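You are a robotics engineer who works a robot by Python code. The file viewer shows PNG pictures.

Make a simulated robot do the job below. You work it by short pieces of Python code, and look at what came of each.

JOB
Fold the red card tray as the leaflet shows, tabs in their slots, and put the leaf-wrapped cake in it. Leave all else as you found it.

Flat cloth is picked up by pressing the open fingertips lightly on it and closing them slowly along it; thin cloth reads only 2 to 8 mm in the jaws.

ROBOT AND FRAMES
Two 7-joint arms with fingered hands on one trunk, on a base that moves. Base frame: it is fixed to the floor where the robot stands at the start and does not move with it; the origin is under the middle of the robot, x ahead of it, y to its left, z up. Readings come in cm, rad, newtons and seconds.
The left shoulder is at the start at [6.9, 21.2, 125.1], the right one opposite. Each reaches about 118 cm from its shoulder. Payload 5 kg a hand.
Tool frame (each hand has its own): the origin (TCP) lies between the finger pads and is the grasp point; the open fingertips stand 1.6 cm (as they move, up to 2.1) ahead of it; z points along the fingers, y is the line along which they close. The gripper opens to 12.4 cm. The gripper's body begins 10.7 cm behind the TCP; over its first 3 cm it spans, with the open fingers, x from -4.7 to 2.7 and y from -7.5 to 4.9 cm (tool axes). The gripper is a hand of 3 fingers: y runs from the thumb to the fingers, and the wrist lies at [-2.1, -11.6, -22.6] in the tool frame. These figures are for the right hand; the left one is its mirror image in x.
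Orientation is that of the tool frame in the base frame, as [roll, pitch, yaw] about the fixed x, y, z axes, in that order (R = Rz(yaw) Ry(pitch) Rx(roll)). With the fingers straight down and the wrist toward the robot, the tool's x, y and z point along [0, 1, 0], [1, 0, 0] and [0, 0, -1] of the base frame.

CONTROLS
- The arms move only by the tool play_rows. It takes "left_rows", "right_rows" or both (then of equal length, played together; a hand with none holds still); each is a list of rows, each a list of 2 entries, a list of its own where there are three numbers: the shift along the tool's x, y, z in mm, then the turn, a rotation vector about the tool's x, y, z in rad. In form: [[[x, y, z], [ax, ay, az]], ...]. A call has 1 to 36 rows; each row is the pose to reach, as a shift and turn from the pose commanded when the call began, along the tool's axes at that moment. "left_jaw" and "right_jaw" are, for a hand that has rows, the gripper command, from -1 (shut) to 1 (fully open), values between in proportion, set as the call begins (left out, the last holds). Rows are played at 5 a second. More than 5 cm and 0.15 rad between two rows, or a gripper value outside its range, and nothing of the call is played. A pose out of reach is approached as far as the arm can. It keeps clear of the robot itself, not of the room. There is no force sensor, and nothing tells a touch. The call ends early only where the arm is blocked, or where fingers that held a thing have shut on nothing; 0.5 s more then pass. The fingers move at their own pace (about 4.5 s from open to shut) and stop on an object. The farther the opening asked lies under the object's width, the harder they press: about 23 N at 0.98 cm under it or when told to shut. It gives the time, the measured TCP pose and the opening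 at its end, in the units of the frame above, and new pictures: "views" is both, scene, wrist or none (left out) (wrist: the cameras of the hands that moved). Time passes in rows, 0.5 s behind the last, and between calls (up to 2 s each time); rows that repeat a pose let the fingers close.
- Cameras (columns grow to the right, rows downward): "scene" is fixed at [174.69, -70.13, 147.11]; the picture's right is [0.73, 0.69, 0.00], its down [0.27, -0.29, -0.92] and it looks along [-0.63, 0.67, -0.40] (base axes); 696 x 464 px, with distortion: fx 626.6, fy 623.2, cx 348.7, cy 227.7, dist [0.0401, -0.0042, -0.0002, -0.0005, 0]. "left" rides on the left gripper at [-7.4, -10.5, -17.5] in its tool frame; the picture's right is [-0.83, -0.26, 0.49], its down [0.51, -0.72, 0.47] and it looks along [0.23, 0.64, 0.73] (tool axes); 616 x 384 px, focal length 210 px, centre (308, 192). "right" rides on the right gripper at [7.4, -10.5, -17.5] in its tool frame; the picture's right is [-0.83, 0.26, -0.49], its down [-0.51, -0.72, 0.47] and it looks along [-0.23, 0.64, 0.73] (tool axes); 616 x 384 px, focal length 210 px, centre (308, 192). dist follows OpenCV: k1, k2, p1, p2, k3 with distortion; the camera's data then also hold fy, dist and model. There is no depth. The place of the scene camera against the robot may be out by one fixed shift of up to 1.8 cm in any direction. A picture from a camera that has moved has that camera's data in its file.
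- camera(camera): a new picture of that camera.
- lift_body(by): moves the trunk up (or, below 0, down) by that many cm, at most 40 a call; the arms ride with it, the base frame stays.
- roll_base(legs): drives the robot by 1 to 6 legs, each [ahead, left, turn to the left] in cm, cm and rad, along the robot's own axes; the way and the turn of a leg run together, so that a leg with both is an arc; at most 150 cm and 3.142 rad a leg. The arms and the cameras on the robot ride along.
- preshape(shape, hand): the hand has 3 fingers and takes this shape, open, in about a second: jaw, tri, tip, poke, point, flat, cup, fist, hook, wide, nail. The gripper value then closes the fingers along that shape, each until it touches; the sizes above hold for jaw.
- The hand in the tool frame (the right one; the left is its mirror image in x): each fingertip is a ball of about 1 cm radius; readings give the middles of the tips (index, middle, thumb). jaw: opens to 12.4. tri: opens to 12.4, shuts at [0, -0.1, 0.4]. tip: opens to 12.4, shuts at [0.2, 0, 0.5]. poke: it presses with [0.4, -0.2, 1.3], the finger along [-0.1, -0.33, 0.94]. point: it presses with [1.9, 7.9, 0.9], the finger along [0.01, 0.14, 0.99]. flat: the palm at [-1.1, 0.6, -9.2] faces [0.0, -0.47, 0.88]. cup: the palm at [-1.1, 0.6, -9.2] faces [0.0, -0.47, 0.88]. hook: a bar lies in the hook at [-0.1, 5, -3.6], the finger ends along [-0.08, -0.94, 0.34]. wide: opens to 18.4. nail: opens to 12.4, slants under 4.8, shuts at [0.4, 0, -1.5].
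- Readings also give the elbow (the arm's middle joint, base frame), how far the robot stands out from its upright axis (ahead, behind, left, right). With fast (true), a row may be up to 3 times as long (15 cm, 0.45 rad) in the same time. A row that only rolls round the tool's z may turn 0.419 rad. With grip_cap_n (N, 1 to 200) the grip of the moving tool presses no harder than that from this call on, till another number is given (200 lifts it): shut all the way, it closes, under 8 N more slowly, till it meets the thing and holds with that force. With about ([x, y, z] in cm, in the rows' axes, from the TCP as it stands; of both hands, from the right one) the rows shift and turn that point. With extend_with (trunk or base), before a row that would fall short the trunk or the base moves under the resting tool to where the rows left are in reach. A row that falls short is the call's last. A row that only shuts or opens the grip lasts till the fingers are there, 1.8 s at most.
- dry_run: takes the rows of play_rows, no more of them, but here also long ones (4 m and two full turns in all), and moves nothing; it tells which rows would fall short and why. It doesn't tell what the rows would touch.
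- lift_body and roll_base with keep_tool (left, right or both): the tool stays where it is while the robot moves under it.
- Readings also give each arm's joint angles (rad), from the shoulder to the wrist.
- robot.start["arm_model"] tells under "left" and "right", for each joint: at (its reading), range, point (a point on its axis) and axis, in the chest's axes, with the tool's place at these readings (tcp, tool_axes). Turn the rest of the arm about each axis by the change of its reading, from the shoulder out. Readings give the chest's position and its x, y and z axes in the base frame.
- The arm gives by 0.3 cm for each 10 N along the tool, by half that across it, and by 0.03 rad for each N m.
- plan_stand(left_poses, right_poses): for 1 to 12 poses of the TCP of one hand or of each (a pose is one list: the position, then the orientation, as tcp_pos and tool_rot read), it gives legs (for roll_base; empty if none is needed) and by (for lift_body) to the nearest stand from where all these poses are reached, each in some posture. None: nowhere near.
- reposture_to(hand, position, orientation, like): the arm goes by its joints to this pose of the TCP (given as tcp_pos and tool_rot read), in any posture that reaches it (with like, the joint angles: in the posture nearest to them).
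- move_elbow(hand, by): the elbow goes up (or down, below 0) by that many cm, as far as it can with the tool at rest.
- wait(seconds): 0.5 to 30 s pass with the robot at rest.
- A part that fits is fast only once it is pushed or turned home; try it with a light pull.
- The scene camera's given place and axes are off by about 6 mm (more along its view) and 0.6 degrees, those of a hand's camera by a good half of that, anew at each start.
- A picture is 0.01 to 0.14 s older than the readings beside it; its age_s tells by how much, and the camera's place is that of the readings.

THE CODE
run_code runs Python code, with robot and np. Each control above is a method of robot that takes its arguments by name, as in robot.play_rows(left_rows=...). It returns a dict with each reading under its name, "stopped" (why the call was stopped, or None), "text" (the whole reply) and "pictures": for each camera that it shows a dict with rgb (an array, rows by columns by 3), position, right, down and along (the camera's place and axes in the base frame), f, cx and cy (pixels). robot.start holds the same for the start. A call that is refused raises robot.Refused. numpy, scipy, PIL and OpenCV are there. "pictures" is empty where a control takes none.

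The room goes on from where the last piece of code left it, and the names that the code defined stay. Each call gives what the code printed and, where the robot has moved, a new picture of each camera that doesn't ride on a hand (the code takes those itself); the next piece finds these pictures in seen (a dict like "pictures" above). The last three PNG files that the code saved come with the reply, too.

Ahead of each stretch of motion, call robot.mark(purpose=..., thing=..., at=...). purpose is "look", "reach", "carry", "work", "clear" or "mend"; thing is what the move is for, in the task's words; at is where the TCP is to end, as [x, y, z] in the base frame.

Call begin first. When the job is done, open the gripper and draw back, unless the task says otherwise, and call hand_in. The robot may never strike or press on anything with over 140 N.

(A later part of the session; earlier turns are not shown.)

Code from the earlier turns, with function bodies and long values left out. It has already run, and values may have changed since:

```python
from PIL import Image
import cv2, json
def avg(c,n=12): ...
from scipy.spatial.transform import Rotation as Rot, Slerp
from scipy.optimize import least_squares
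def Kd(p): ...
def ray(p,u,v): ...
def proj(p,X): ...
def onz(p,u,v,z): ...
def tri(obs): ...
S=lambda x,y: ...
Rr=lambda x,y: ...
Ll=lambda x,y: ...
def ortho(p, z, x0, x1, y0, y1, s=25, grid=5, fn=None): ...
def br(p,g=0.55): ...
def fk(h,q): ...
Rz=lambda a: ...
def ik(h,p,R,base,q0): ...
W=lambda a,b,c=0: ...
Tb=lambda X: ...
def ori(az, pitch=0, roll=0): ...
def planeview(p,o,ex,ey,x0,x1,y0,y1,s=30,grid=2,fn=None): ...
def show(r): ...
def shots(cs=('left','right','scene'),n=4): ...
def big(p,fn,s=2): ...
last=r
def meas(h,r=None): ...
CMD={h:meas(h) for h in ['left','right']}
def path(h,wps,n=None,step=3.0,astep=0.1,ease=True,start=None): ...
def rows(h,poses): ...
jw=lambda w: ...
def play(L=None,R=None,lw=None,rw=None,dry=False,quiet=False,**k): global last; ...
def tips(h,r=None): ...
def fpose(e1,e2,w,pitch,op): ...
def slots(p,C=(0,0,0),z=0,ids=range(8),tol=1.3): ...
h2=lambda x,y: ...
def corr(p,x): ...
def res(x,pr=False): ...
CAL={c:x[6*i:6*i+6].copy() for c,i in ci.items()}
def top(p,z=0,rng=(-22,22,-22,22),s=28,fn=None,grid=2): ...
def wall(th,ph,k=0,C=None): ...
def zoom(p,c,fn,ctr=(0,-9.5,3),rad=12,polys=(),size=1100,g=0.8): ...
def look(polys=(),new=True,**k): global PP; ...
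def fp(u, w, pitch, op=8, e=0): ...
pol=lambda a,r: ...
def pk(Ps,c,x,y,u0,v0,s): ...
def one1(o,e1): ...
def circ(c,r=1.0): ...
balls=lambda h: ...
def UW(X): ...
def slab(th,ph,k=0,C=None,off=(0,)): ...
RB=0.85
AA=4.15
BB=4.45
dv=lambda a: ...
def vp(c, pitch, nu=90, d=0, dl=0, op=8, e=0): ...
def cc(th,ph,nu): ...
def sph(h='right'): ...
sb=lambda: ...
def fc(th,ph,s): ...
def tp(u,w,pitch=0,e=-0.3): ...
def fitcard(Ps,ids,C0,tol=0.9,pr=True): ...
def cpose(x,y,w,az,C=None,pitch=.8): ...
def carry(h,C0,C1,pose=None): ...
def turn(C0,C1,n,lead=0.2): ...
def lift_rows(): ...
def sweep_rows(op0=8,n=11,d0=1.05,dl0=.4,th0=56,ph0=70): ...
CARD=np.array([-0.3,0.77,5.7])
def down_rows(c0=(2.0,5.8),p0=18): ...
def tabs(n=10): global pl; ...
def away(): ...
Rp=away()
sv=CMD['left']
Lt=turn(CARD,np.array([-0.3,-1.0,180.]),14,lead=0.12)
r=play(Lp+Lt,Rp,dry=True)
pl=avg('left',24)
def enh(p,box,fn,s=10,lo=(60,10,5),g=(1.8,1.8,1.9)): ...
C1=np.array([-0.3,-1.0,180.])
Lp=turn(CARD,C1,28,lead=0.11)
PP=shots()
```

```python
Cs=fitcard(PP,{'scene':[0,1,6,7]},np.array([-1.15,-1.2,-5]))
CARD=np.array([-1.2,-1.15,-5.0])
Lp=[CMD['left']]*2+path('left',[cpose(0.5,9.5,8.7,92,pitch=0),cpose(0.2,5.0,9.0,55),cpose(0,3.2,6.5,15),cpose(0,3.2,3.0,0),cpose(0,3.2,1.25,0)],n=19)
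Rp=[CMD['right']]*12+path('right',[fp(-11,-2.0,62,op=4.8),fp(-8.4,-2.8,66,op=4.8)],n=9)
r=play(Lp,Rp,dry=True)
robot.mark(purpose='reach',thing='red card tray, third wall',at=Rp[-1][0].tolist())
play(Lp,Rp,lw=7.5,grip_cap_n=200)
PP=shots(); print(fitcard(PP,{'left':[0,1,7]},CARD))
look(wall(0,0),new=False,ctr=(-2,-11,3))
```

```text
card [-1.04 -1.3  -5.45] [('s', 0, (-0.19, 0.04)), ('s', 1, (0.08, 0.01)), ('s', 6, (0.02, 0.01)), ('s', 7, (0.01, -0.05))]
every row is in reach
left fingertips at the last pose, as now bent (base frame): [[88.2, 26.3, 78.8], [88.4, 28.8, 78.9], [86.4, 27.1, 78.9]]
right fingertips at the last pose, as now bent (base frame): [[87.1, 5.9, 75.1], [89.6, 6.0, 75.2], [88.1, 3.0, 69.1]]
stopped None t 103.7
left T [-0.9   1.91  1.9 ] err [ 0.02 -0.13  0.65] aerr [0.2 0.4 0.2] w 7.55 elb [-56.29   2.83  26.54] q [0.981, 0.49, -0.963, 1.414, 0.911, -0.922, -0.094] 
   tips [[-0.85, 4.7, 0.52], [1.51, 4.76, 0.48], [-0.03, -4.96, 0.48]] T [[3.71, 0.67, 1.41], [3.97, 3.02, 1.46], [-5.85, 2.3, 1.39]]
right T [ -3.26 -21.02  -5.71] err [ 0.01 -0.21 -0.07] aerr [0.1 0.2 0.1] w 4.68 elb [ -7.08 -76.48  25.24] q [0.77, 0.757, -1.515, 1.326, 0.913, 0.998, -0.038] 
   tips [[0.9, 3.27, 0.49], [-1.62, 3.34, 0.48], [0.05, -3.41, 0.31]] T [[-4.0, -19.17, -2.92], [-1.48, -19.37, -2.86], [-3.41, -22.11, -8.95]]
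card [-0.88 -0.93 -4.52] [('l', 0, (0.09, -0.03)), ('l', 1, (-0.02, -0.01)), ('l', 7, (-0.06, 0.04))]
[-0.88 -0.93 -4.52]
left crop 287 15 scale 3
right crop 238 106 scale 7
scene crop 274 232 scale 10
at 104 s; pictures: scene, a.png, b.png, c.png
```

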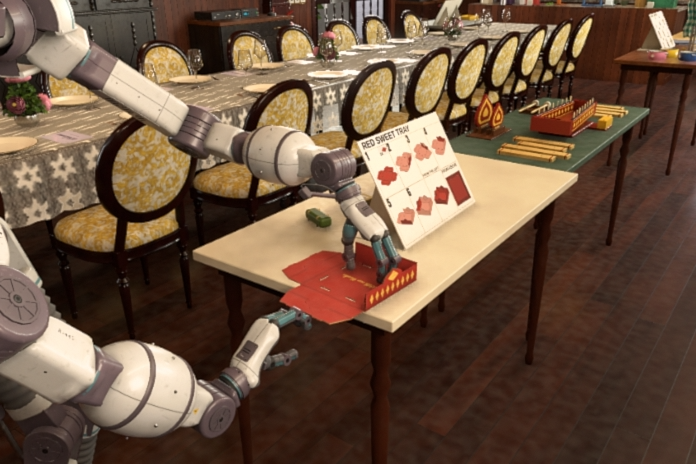

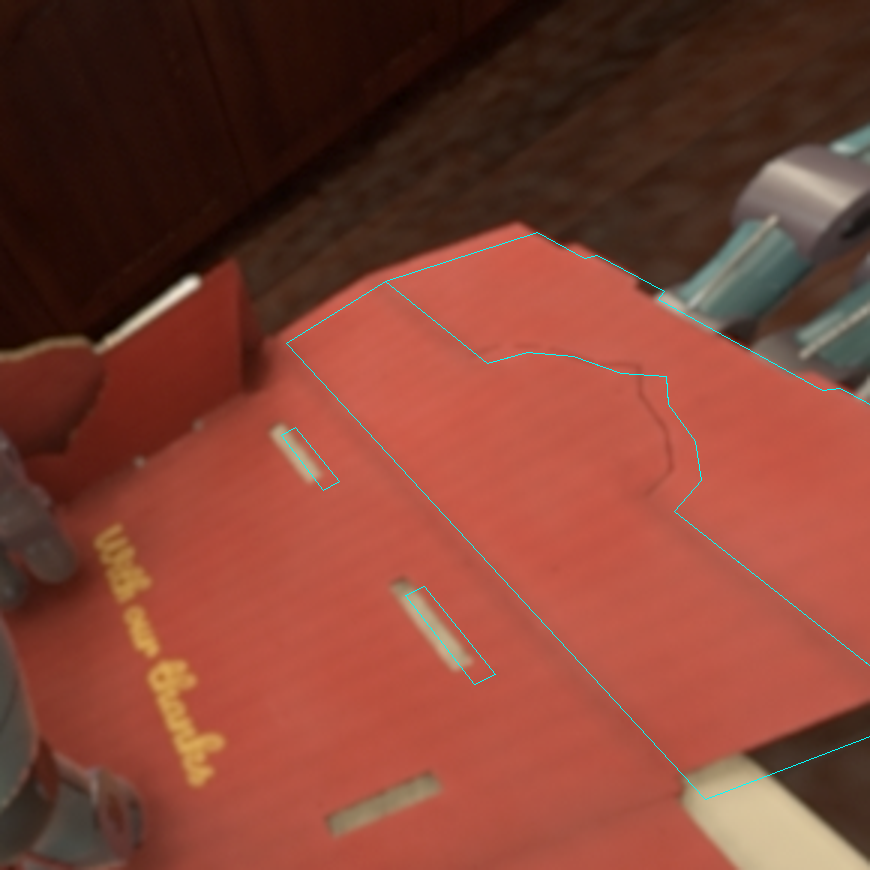

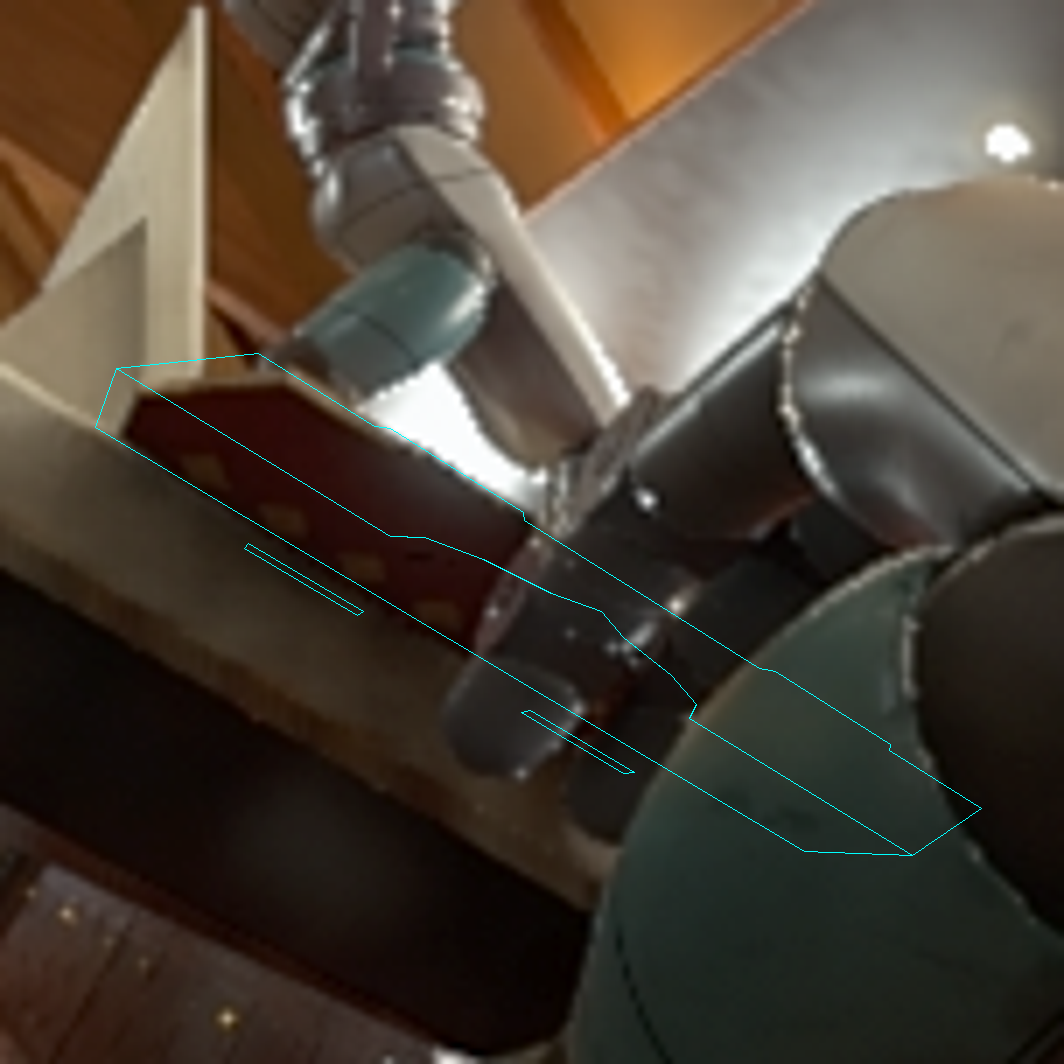

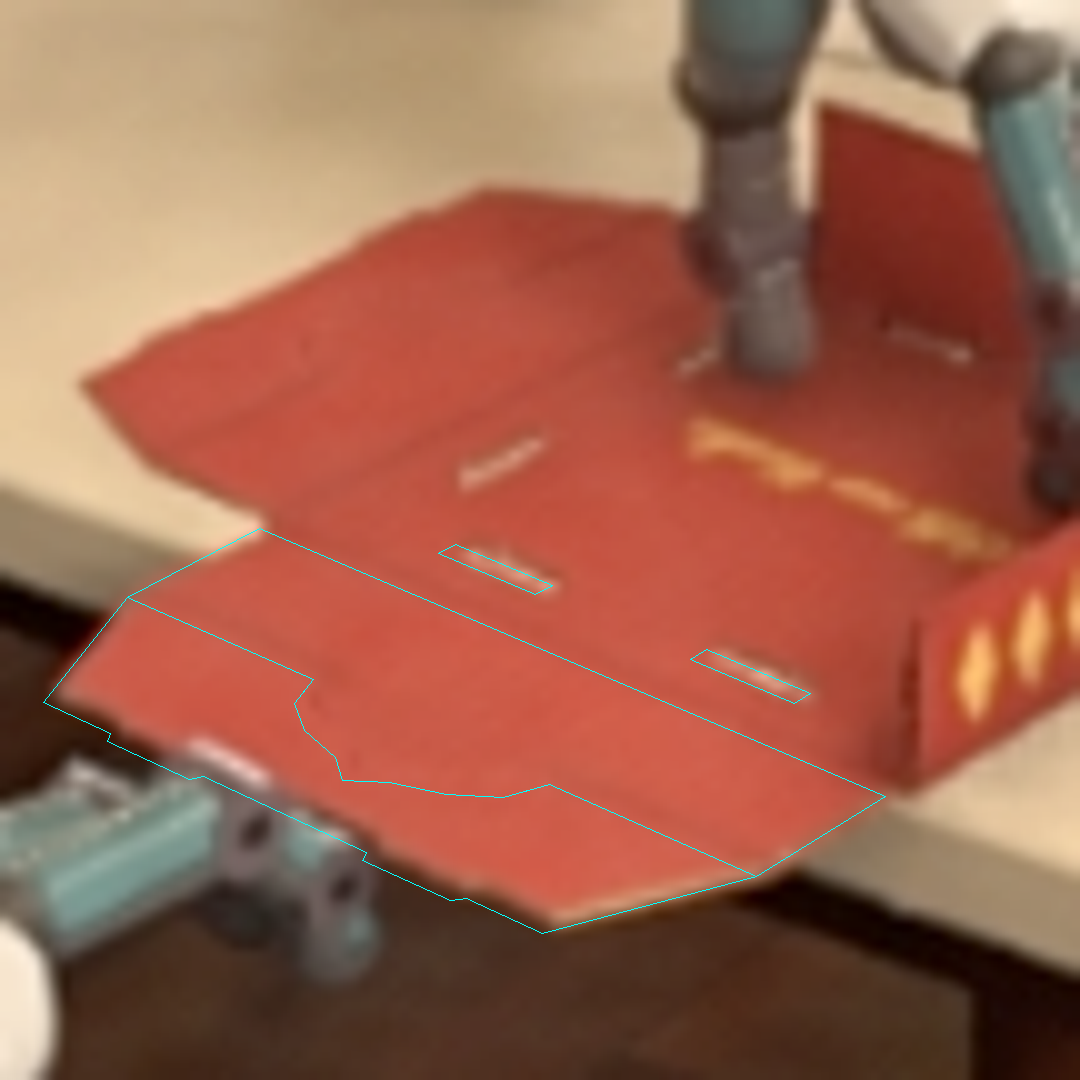

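```python
CARD=np.array([-0.85,-0.92,-4.5])
def lift_rows():
    wp=[]
    for a,rho,pt,d,dl in [(-12,8.2,66,0,0),(0,8.0,66,0,0),(20,8.0,60,.15,.12),(45,8.15,44,.55,.5),(65,8.45,27,.85,.82),(82.5,8.7,13,1.0,.92)]:
        nu=a+6; wp.append(vp(rho*dv(a)+d*dv(nu+90)+dl*dv(nu),pt,nu,d,dl,op=4.8))
    return path('right',wp,step=1.6,astep=0.115)
Rp=lift_rows(); print(len(Rp))
robot.mark(purpose='work',thing='red card tray, third wall',at=Rp[-1][0].tolist())
play(R=Rp); print([UW(c) for c in sph()])
look(slab(82,9)+sb(),ctr=(-3,-10,5),rad=10)
```

```text
16
stopped None t 108.0
left T [-0.9   1.95  1.89] err [ 0.02 -0.09  0.64] aerr [ 0.2  0.3 -0.2] w 7.53 elb [-56.47   2.51  26.83] q [0.979, 0.49, -0.963, 1.407, 0.92, -0.918, -0.108] 
   tips [[-0.81, 4.69, 0.46], [1.61, 4.69, 0.48], [0.07, -4.8, 0.36]] T [[3.7, 0.72, 1.46], [3.92, 3.13, 1.45], [-5.67, 2.45, 1.49]]
right T [ -3.63 -14.31   9.9 ] err [-0.17 -0.22 -0.03] aerr [1.4 0.6 0.4] w 4.79 elb [  5.98 -58.28  63.02] q [2.016, 0.581, -2.557, 1.876, 2.852, 0.311, -0.44] 
   tips [[0.99, 3.34, 0.45], [-1.48, 3.29, 0.49], [-0.02, -3.51, 0.35]] T [[-2.82, -10.9, 10.08], [-0.91, -12.06, 9.02], [-5.55, -17.23, 9.38]]
[array([-1.23, -0.37,  9.76]), array([ 0.76, -1.37,  8.69])]
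left crop 290 19 scale 4
right crop 224 150 scale 7
scene crop 282 230 scale 12
at 108 s; pictures: scene, a.png, b.png, c.png
```

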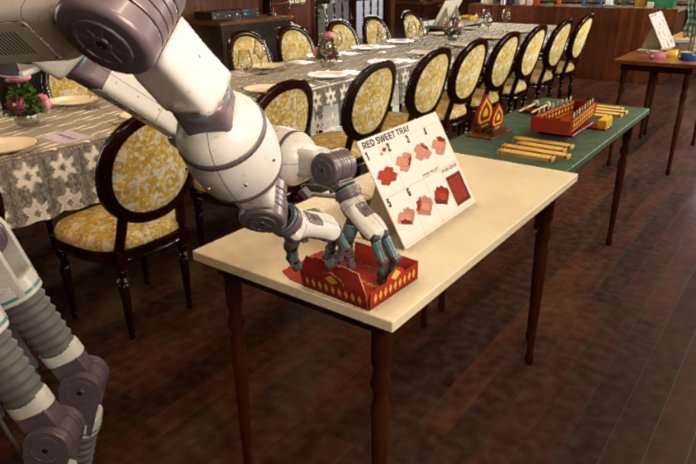

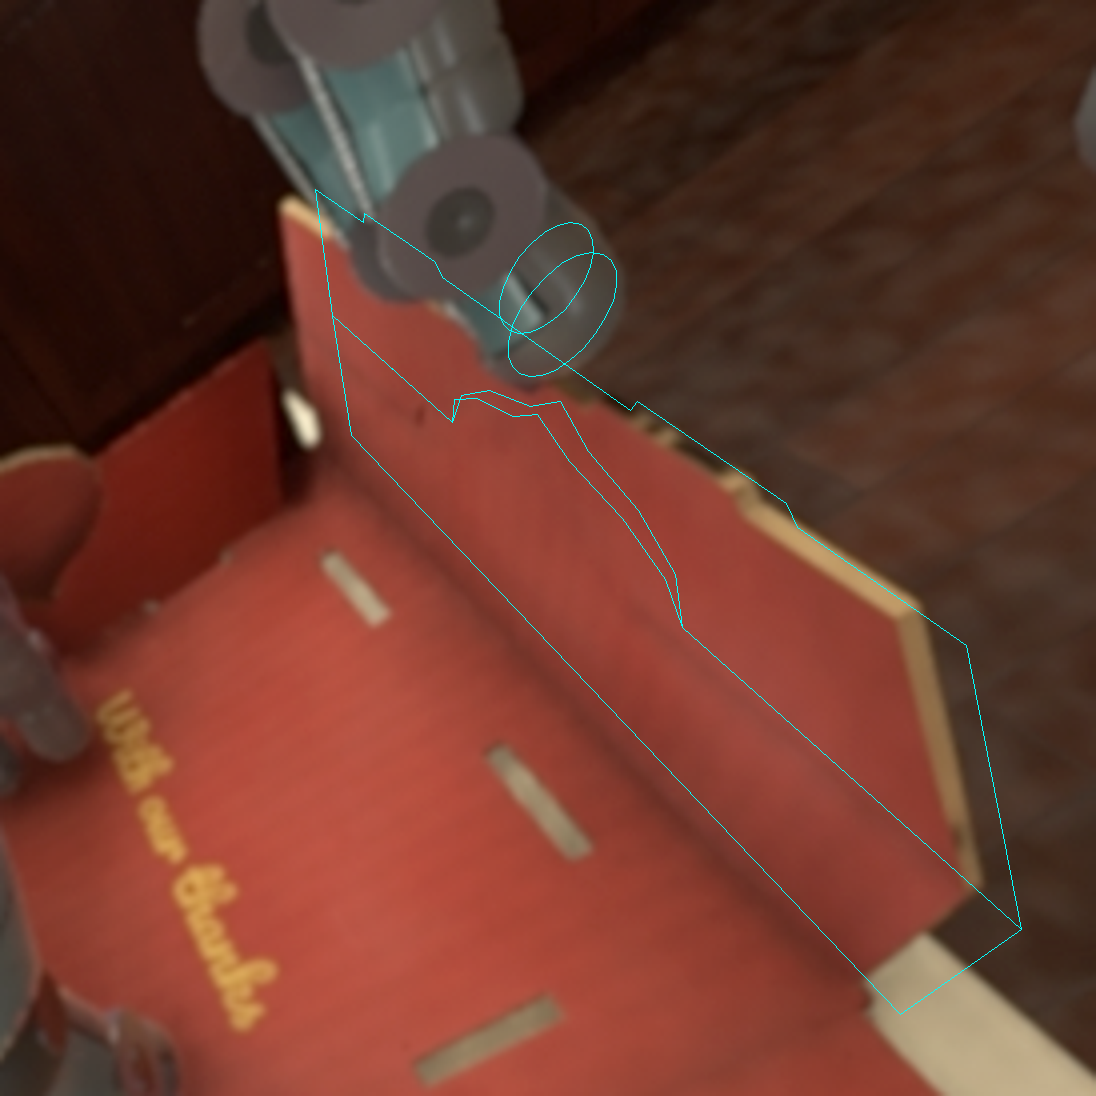

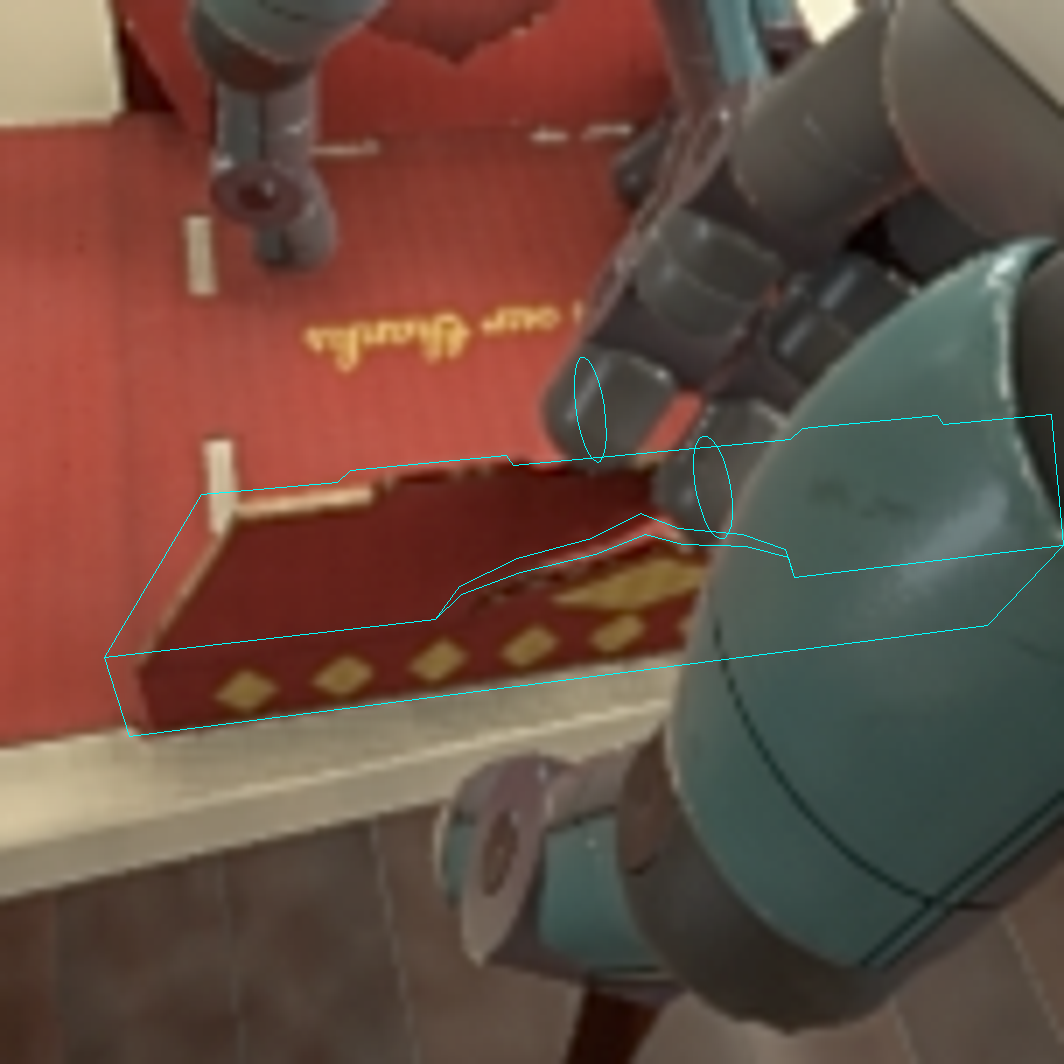

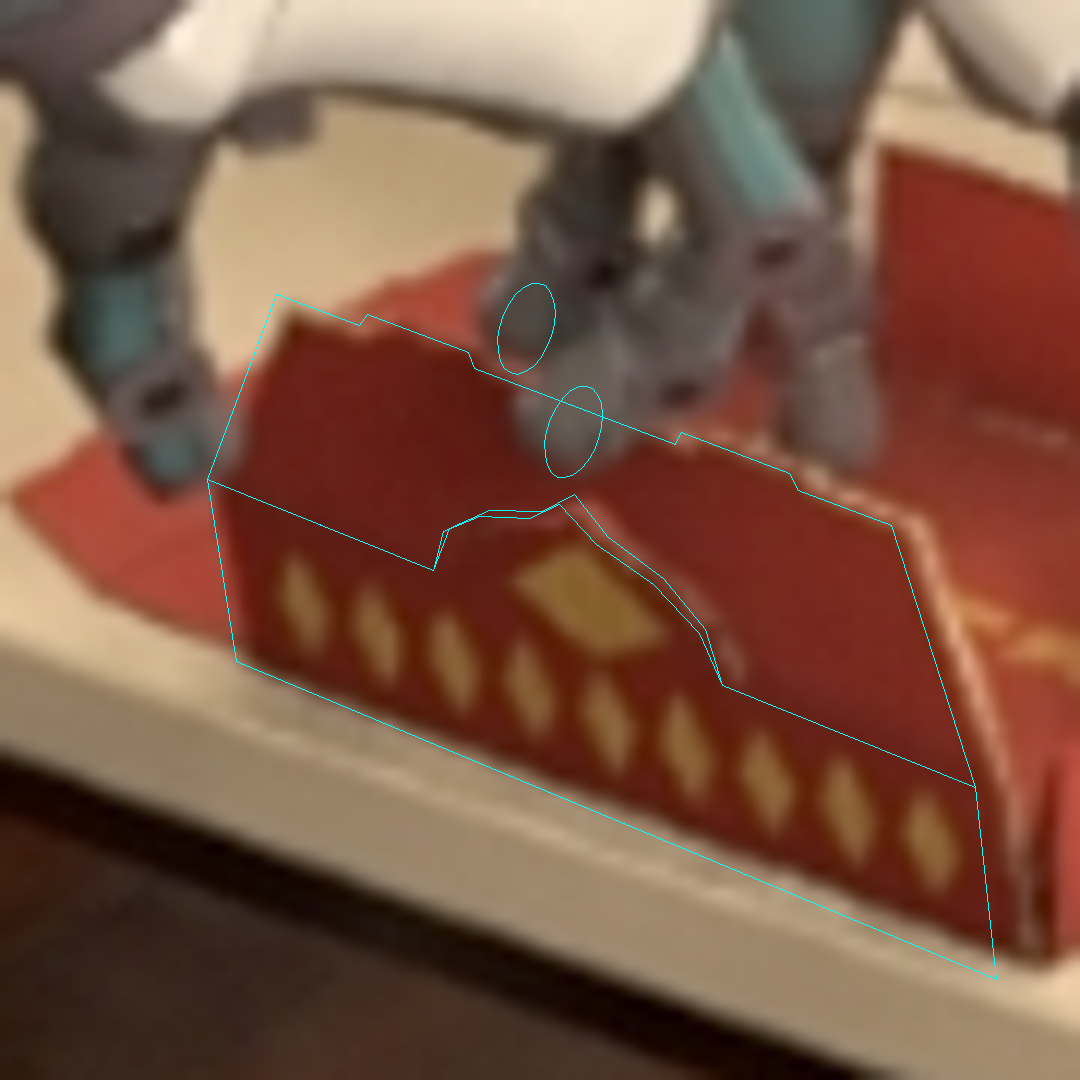

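```python
PP=shots()
C1=fitcard(PP,{'left':[0,1,7]},CARD)
C2=fitcard(PP,{'left':[0,1,6,7],'scene':[0,1,2,3,4,5,6,7]},CARD)
print([UW(s) for s in sph()])
CARD=C1
print([UW(s) for s in sph()])
look(slab(82,9)+wall(0,0)[2:]+wall(0,0,3)+sb(),new=False,ctr=(0,-6,3),rad=15)
print(robot.start['arm_model']['right'])
```

```text
card [-0.77 -0.45 -2.63] [('l', 0, (-0.03, 0.0)), ('l', 1, (0.18, -0.02)), ('l', 7, (-0.07, 0.02))]
card [-0.59 -0.59 -4.88] [('l', 0, (-0.14, 0.03)), ('l', 1, (0.05, -0.29)), ('l', 6, (0.29, 0.35)), ('l', 7, (-0.02, 0.19)), ('s', 0, (0.13, -0.06)), ('s', 1, (0.05, -0.1)), ('s', 2, (-0.07, -0.47)), ('s', 3, (0.33, 0.27)), ('s', 4, (-0.57, 0.17)), ('s', 5, (-0.13, 0.21)), ('s', 6, (0.09, -0.32)), ('s', 7, (-0.27, -0.11))]
[array([-1.23, -0.37,  9.76]), array([ 0.76, -1.37,  8.69])]
[array([-1.62, -0.79,  9.76]), array([ 0.34, -1.86,  8.69])]
left crop 206 16 scale 3
right crop 214 112 scale 5
scene crop 281 212 scale 8
{'at': [1.14773, 0.09739, -0.55187, 1.96943, 0.11519, -1.95547, 0.59394], 'range': [[-1.15192, 2.96706], [-0.40143, 2.56563], [-2.56563, 2.56563], [0.03491, 2.51327], [-2.86234, 2.86234], [-2.00713, 2.00713], [-3.00197, 3.00197]], 'point': [[2.0, -12.8, 0.0], [2.0, -21.17, 0.0], [15.02, -22.57, -5.86], [46.84, -23.95, -16.83], [50.57, -16.21, -5.05], [50.96, -0.64, 20.62], [55.86, -0.64, 18.13]], 'axis': [[0.0, -1.0, 0.0], [-0.4105, 0.0, -0.9119], [0.9075, -0.0972, -0.4086], [0.1398, -0.8475, 0.5121], [0.0127, 0.5186, 0.8549], [0.2526, -0.8289, 0.4991], [0.892, -0.0003, -0.452]], 'slides': [False, False, False, False, False, False, False], 'tcp': [71.28, 1.49, 5.47], 'tool_axes': [[0.0004, 1.0, 0.0001], [0.8978, -0.0003, 0.4404], [0.4404, -0.0001, -0.8978]]}
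at 108 s; pictures: a.png, b.png, c.png
```

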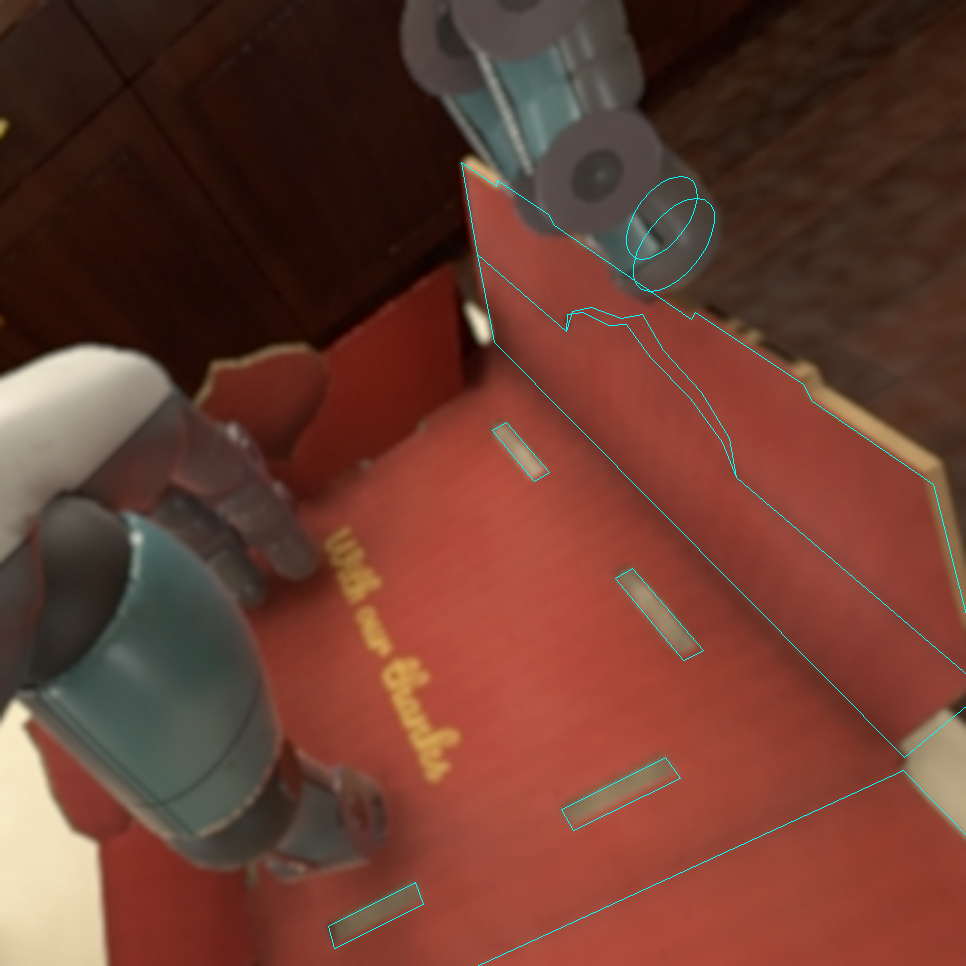

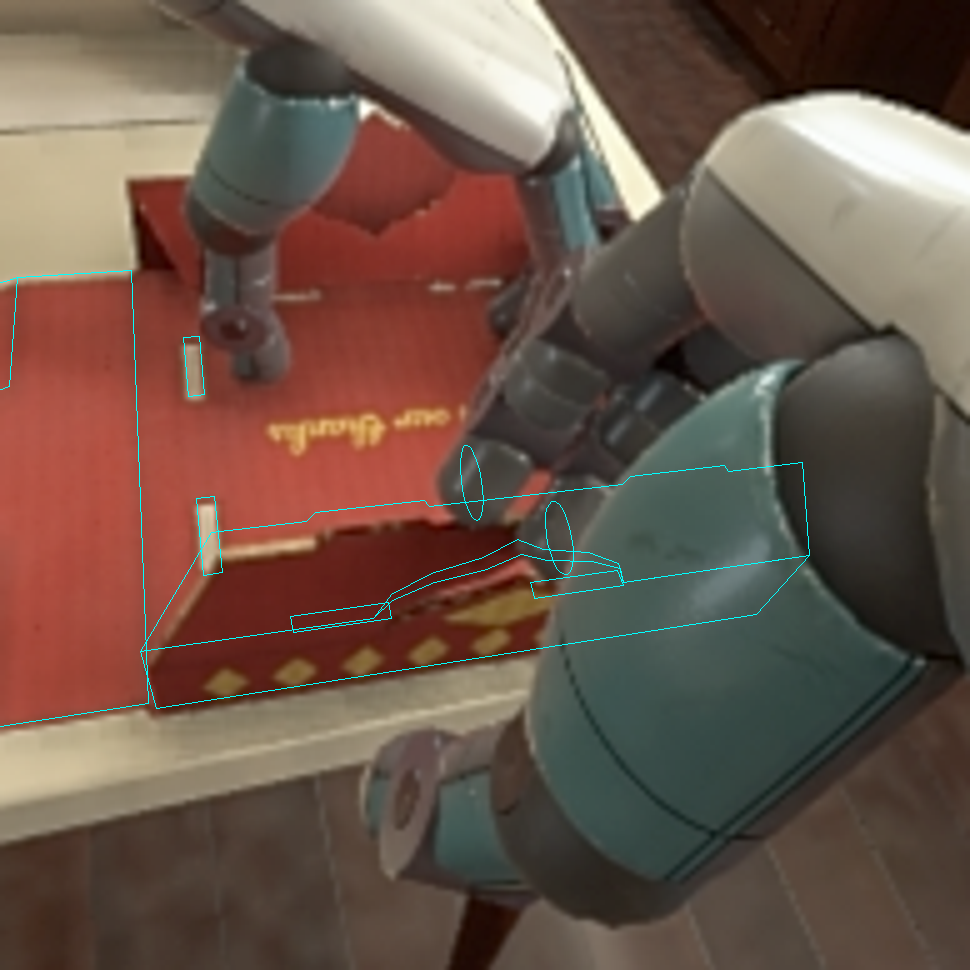

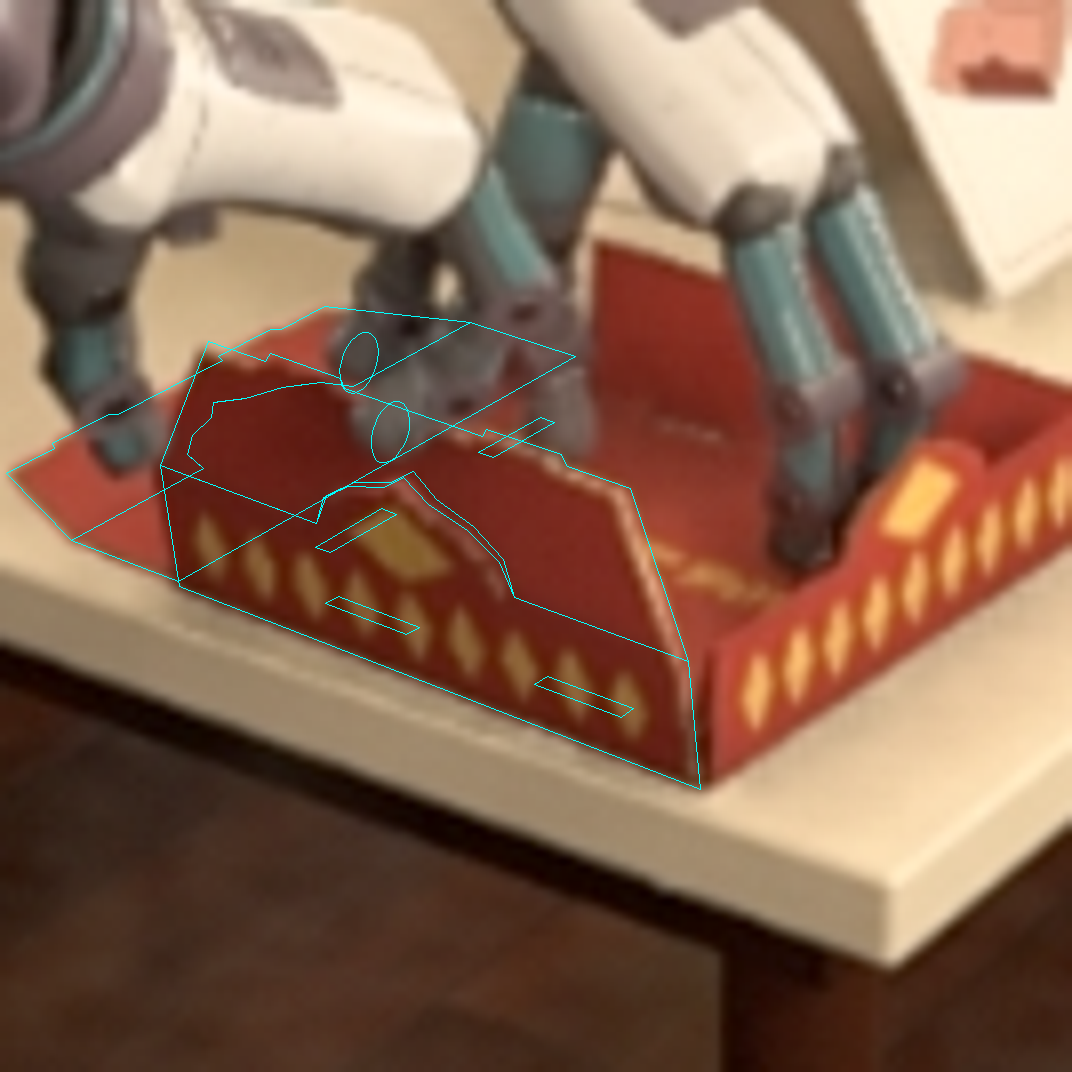

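```python
CARD=np.array([-0.7,-0.52,-3.1])
print(AA,BB,RB, fc(58,63,4.0),fc(66,73,3.45),fc(76,92,3.25),7.7*dv(91.5))
Rp=path('right',[vp(9.3*dv(88.5),13,88,1.0,.7,op=4.8),vp(8.3*dv(90.5),13,89,1.0,.5,op=4.8),vp(7.7*dv(91),13,89,1.05,.4,op=4.8)],n=8)
Rs=path('right',[vp(fc(66,73,3.45),14,op=4.8),vp(fc(76,92,3.25),18,op=4.8)],n=8,start=Rp[-1])
Rd=down_rows()
r=play(R=Rp+Rs+Rd,dry=True)
print(last['right_joint angles'], (meas('right')[0]-CMD['right'][0]))
```

```text
4.15 4.45 0.85 [-0.97  7.45] [0.28 6.79] [1.97 5.65] [0.2 7.7]
right hand would fall short: row 3, 4, 5, 6, 7, 8, 9, 10, 23, 24, 25, 26 (row 3: joint 3, 5 at its end (1 is at the shoulder); short by 0.1 cm and 0.052 rad; another posture of the arm reaches the last pose; with extend_with the robot looks for a place from which the rows are in reach)
right fingertips at the last pose, as now bent (base frame): [[87.3, 19.0, 80.2], [89.7, 19.1, 80.2], [88.7, 12.2, 80.6]]
[2.016, 0.581, -2.557, 1.876, 2.852, 0.311, -0.44] [-0.14 -0.24 -0.03]
at 108 s; pictures: scene
```

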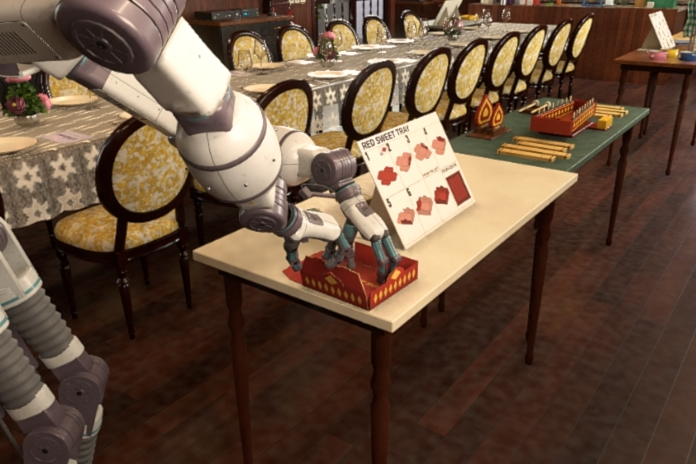

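```python
print([k for k in last.keys()])
AM=robot.start['arm_model']
def fk(h,q):
    m=AM[h]; pts=[np.array(p,float) for p in m['point']]; ax=[np.array(a,float) for a in m['axis']]
    R=np.eye(3); t=np.zeros(3); out=[]
    for i in range(7):
        out.append(R@pts[i]+t)
        Ri=Rot.from_rotvec(ax[i]/np.linalg.norm(ax[i])*(q[i]-m['at'][i])).as_matrix()
        t=R@(pts[i]-Ri@pts[i])+t; R=R@Ri
    return R@np.array(m['tcp'])+t, R@np.array(m['tool_axes']).T, out
for k in last: 
    if 'chest' in k: print(k,last[k])
```

```text
['stopped', 'text', 't', 'left_tcp_pos', 'left_tool_rot', 'left_gripper_width', 'left_shape', 'left_fingertips', 'left_joint angles', 'left_elbow', 'right_tcp_pos', 'right_tool_rot', 'right_gripper_width', 'right_shape', 'right_fingertips', 'right_joint angles', 'right_elbow', "right joints allow a turn about the tool's z of", 'trunk travel left (down, up)', 'robot x, y, heading', 'stands out', 'chest position', 'chest axes', 'pictures']
chest position [39.39, -31.56, 135.8]
chest axes [[0.6686, 0.7077, -0.2284], [-0.7269, 0.6868, 0.0], [0.1568, 0.166, 0.9736]]
at 108 s; pictures: none, as the robot has not moved
```

```python
def chest(): return np.array(last['chest position']),np.array(last['chest axes']).T
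def FK(h,q):
    c,A=chest(); p,R,pts=fk(h,q); return c+A@p,A@R,[c+A@x for x in pts]
q=np.array(last['right_joint angles']); p0,R0,pts=FK('right',q)
print(Tb(p0),Tb(meas('right')[0]),Tb(pts[3]),Tb(last['right_elbow']),Tb(pts[1]),Tb(pts[5]))
def jac(h,q):
    p,R,_=FK(h,q); J=[]
    for i in range(7):
        d=np.zeros(7); d[i]=1e-5; p1,R1,_=FK(h,q+d); J.append(np.r_[(p1-p)/30,Rot.from_matrix(R1@R.T).as_rotvec()]/1e-5)
    return np.array(J).T
qq=q.copy(); nprev=np.array([0,0,1.,0,-1,0,0])
for k in range(200):
    J=jac('right',qq); n=np.linalg.svd(J)[2][-1]; n*=np.sign(n@nprev); nprev=n
    qq=qq+0.02*n
    p,R,pts=FK('right',qq); qq=qq+np.linalg.pinv(J)@np.r_[(p0-p)/30,Rot.from_matrix(R0@R.T).as_rotvec()]
    if k%12==0: print(qq.round(2),Tb(pts[3]))
```

```text
[ -3.6  -14.35  10.03] [ -3.63 -14.31   9.9 ] [  5.92 -58.47  63.17] [  5.98 -58.28  63.02] [-41.21 -65.28  57.34] [ -0.54 -31.01  29.  ]
[ 2.02  0.58 -2.56  1.88  2.84  0.31 -0.43] [  5.88 -58.32  63.3 ]
[ 2.05  0.53 -2.63  1.88  2.71  0.33 -0.25] [  5.32 -56.37  64.86]
[ 2.09  0.47 -2.7   1.88  2.59  0.37 -0.07] [  4.53 -54.08  66.49]
[ 2.12  0.4  -2.77  1.88  2.48  0.41  0.11] [  3.38 -51.32  68.19]
[ 2.15  0.31 -2.86  1.88  2.39  0.48  0.28] [  1.74 -47.97  69.87]
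[ 2.18  0.21 -2.95  1.88  2.32  0.56  0.45] [ -0.54 -44.04  71.35]
[ 2.2   0.09 -3.05  1.88  2.28  0.66  0.6 ] [ -3.51 -39.69  72.35]
[ 2.2  -0.04 -3.15  1.88  2.27  0.76  0.73] [ -7.11 -35.2   72.62]
[ 2.19 -0.17 -3.26  1.88  2.28  0.87  0.86] [-11.17 -30.87  72.02]
[ 2.17 -0.3  -3.38  1.88  2.3   0.98  0.98] [-15.5  -26.98  70.52]
[ 2.13 -0.43 -3.5   1.88  2.34  1.08  1.09] [-19.88 -23.7   68.2 ]
[ 2.07 -0.54 -3.63  1.88  2.38  1.18  1.2 ] [-24.08 -21.16  65.23]
[ 1.99 -0.65 -3.77  1.88  2.43  1.27  1.3 ] [-27.94 -19.39  61.83]
[ 1.89 -0.73 -3.93  1.88  2.49  1.34  1.4 ] [-31.33 -18.34  58.24]
[ 1.78 -0.8  -4.09  1.88  2.54  1.41  1.49] [-34.22 -17.89  54.64]
[ 1.66 -0.85 -4.25  1.88  2.6   1.46  1.58] [-36.64 -17.92  51.12]
[ 1.54 -0.88 -4.42  1.88  2.66  1.51  1.66] [-38.65 -18.34  47.73]
at 108 s; pictures: none, as the robot has not moved
```

```python
qq=q.copy(); nprev=np.array([0,0,1.,0,1,0,0])
for k in range(330):
    J=jac('right',qq); n=np.linalg.svd(J)[2][-1]; n*=np.sign(n@nprev); nprev=n
    qq=qq+0.02*n
    p,R,pts=FK('right',qq); qq=qq+np.linalg.pinv(J)@np.r_[(p0-p)/30,Rot.from_matrix(R0@R.T).as_rotvec()]
    if k%16==0: print(qq.round(2),Tb(pts[3]))
print(last['trunk travel left (down, up)'], last["right joints allow a turn about the tool's z of"])
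```

```text
[ 2.01  0.58 -2.55  1.88  2.86  0.31 -0.45] [  5.95 -58.62  63.04]
[ 1.96  0.64 -2.47  1.88  3.04  0.3  -0.69] [  6.41 -60.84  61.02]
[ 1.91  0.69 -2.38  1.88  3.23  0.3  -0.93] [  6.67 -62.85  58.96]
[ 1.85  0.73 -2.29  1.88  3.4   0.31 -1.17] [  6.76 -64.8   56.73]
[ 1.77  0.78 -2.18  1.88  3.57  0.33 -1.4 ] [  6.63 -66.76  54.18]
[ 1.67  0.82 -2.04  1.88  3.72  0.38 -1.62] [  6.24 -68.77  51.17]
[ 1.54  0.85 -1.87  1.88  3.84  0.43 -1.82] [  5.46 -70.74  47.68]
[ 1.4   0.87 -1.68  1.88  3.92  0.51 -1.99] [  4.24 -72.5   43.8 ]
[ 1.23  0.87 -1.47  1.88  3.98  0.59 -2.14] [  2.54 -73.91  39.67]
[ 1.07  0.85 -1.25  1.88  4.    0.68 -2.27] [  0.31 -74.86  35.31]
[ 0.9   0.8  -1.03  1.88  4.01  0.78 -2.4 ] [ -2.56 -75.24  30.72]
[ 0.75  0.72 -0.82  1.88  4.    0.89 -2.53] [ -6.23 -74.85  25.93]
[ 0.63  0.61 -0.62  1.88  3.97  1.01 -2.66] [-10.79 -73.4   21.15]
[ 0.53  0.46 -0.44  1.88  3.92  1.14 -2.8 ] [-16.13 -70.66  16.8 ]
[ 0.47  0.3  -0.27  1.88  3.85  1.27 -2.95] [-21.91 -66.57  13.44]
[ 0.43  0.12 -0.12  1.88  3.76  1.38 -3.1 ] [-27.69 -61.33  11.48]
[ 0.42 -0.05  0.03  1.88  3.66  1.49 -3.27] [-33.   -55.31  11.14]
[ 0.44 -0.23  0.17  1.88  3.54  1.57 -3.44] [-37.5  -48.93  12.39]
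[ 0.49 -0.4   0.33  1.88  3.41  1.63 -3.61] [-40.95 -42.64  15.04]
[ 0.56 -0.54  0.49  1.88  3.28  1.67 -3.78] [-43.26 -36.81  18.77]
[ 0.66 -0.67  0.67  1.88  3.16  1.68 -3.94] [-44.46 -31.75  23.18]
[-53.5, 2.9] [0.0, -3.491]
at 108 s; pictures: none, as the robot has not moved
```

```python
RG={h:np.array(AM[h]['range']) for h in ['left','right']}
def ik(h,pose,q0,margin=0.0,wq=0.003):
    p,R=pose
    def f(q):
        p1,R1,_=FK(h,q); return np.r_[(p1-p)/10,Rot.from_matrix(R1@R.T).as_rotvec(),wq*(q-q0)]
    lo,hi=RG[h][:,0]+margin,RG[h][:,1]-margin
    s=least_squares(f,np.clip(q0,lo+1e-4,hi-1e-4),bounds=(lo,hi)); e=f(s.x)
    return s.x,np.linalg.norm(e[:3])*10,np.linalg.norm(e[3:6])
q=np.array(last['right_joint angles'])
for pt in [0,8,13,18,22,26,30]:
    print('press',pt,*[np.round(x,3) for x in ik('right',vp(8.0*dv(91),pt,89,1.05,.45,op=4.8),q,0.01)])
for pt in [8,14,20,26]:
    print('sweep',pt,*[np.round(x,3) for x in ik('right',vp(fc(66,73,3.45),pt,op=4.8),q,0.01)])
for pt in [-3,0,3,6,10]:
    print('down',pt,*[np.round(x,3) for x in ik('right',tp(0.8,2.65,pt),q,0.01)])
print(robot.start['chest position'],robot.start['chest axes'])
```

```text
press 0 [ 2.01  0.53 -2.56  1.79  2.85  0.17 -0.53] 0.199 0.219
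press 8 [ 1.99  0.55 -2.56  1.87  2.85  0.42 -0.58] 0.135 0.146
press 13 [ 1.97  0.55 -2.56  1.91  2.85  0.56 -0.61] 0.089 0.093
press 18 [ 1.94  0.54 -2.56  1.93  2.85  0.69 -0.63] 0.036 0.035
press 22 [ 1.92  0.53 -2.56  1.95  2.83  0.79 -0.62] 0.0 0.0
press 26 [ 1.88  0.54 -2.55  1.95  2.74  0.88 -0.59] 0.0 0.0
press 30 [ 1.82  0.56 -2.52  1.94  2.66  0.96 -0.58] 0.0 0.0
sweep 8 [ 1.99  0.51 -2.56  1.81  2.85  0.28 -1.01] 0.0 0.0
sweep 14 [ 1.96  0.54 -2.56  1.82  2.55  0.37 -0.77] 0.0 0.0
sweep 20 [ 1.9   0.59 -2.53  1.81  2.35  0.45 -0.66] 0.0 0.0
sweep 26 [ 1.84  0.62 -2.5   1.8   2.18  0.54 -0.56] 0.0 0.0
down -3 [ 1.92  0.36 -2.56  1.58  2.85  0.08 -0.91] 0.094 0.11
down 0 [ 1.92  0.37 -2.56  1.61  2.85  0.14 -0.93] 0.062 0.073
down 3 [ 1.92  0.38 -2.56  1.63  2.85  0.2  -0.94] 0.03 0.035
down 6 [ 1.92  0.39 -2.56  1.65  2.83  0.25 -0.93] 0.0 0.0
down 10 [ 1.9   0.41 -2.56  1.66  2.62  0.31 -0.75] 0.0 0.0
[5.04, -0.03, 125.94] [[0.8976, 0.0, -0.4408], [0.0, 1.0, 0.0], [0.4408, 0.0, 0.8976]]
at 108 s; pictures: none, as the robot has not moved
```

```python
Rp=[vp((-0.6,9.68),17,88,1.0,.88,op=4.8),vp((-0.42,9.52),20,88,1.0,.8,op=4.8),vp(9.3*dv(88.5),22,88,1.0,.7,op=4.8)]
Rp+=path('right',[vp(8.3*dv(90.5),23,89,1.0,.5,op=4.8),vp(7.7*dv(91),23,89,1.05,.4,op=4.8)],n=6,start=Rp[-1],ease=False)
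Rs=path('right',[vp(fc(66,73,3.45),18,op=4.8),vp(fc(76,92,3.25),18,op=4.8)],n=8,start=Rp[-1])
def down2(c0=(2.0,5.8),p0=18,p1=6.5):
    L=[vp((c0[0]+(2.2-c0[0])*t,c0[1]+(4.3-c0[1])*t),p0+(8-p0)*t,op=4.8-2.6*t) for t in np.arange(1,6)/5]
    return L+path('right',[tp(0.7,2.8,p1)],n=5,start=L[-1],ease=False)
r=play(R=Rp+Rs+down2(),dry=True)
```

```text
every row is in reach
right fingertips at the last pose, as now bent (base frame): [[87.3, 19.1, 80.7], [89.7, 19.2, 80.7], [88.7, 12.3, 80.1]]
at 108 s; pictures: scene
```

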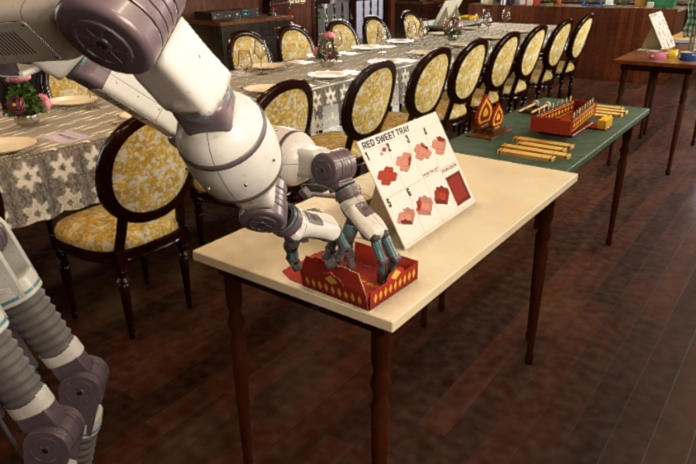

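```python
robot.mark(purpose='work',thing='red card tray',at=Rp[-1][0].tolist())
r=play(R=Rp)
print([UW(s) for s in sph()])
look(slab(58,63)+wall(0,0)[2:]+sb(),ctr=(0,-7,4),rad=13)
```

```text
stopped None t 110.4
left T [-0.86  1.95  1.89] err [ 0.06 -0.09  0.64] aerr [ 0.1  0.6 -0.3] w 7.47 elb [-56.47   2.51  26.83] q [0.983, 0.49, -0.965, 1.408, 0.92, -0.922, -0.106] 
   tips [[-0.85, 4.7, 0.34], [1.49, 4.68, 0.55], [0.04, -4.88, 0.42]] T [[3.74, 0.67, 1.57], [3.94, 3.0, 1.36], [-5.71, 2.43, 1.45]]
right T [ -3.27 -13.55   7.43] err [ 0.07 -0.19  0.27] aerr [0.3 0.1 0.1] w 4.86 elb [  6.61 -60.    54.69] q [1.812, 0.634, -2.407, 1.957, 2.836, 0.799, -0.803] 
   tips [[0.87, 3.2, 0.48], [-1.53, 3.42, 0.37], [-0.02, -3.51, 0.35]] T [[-2.37, -10.44, 8.27], [-0.2, -11.46, 8.02], [-5.03, -16.18, 5.87]]
[array([-1.05, -0.21,  7.99]), array([ 1.17, -1.11,  7.74])]
left crop 227 18 scale 3
right crop 207 121 scale 5
scene crop 288 219 scale 9
at 111 s; pictures: scene, a.png, b.png, c.png
```

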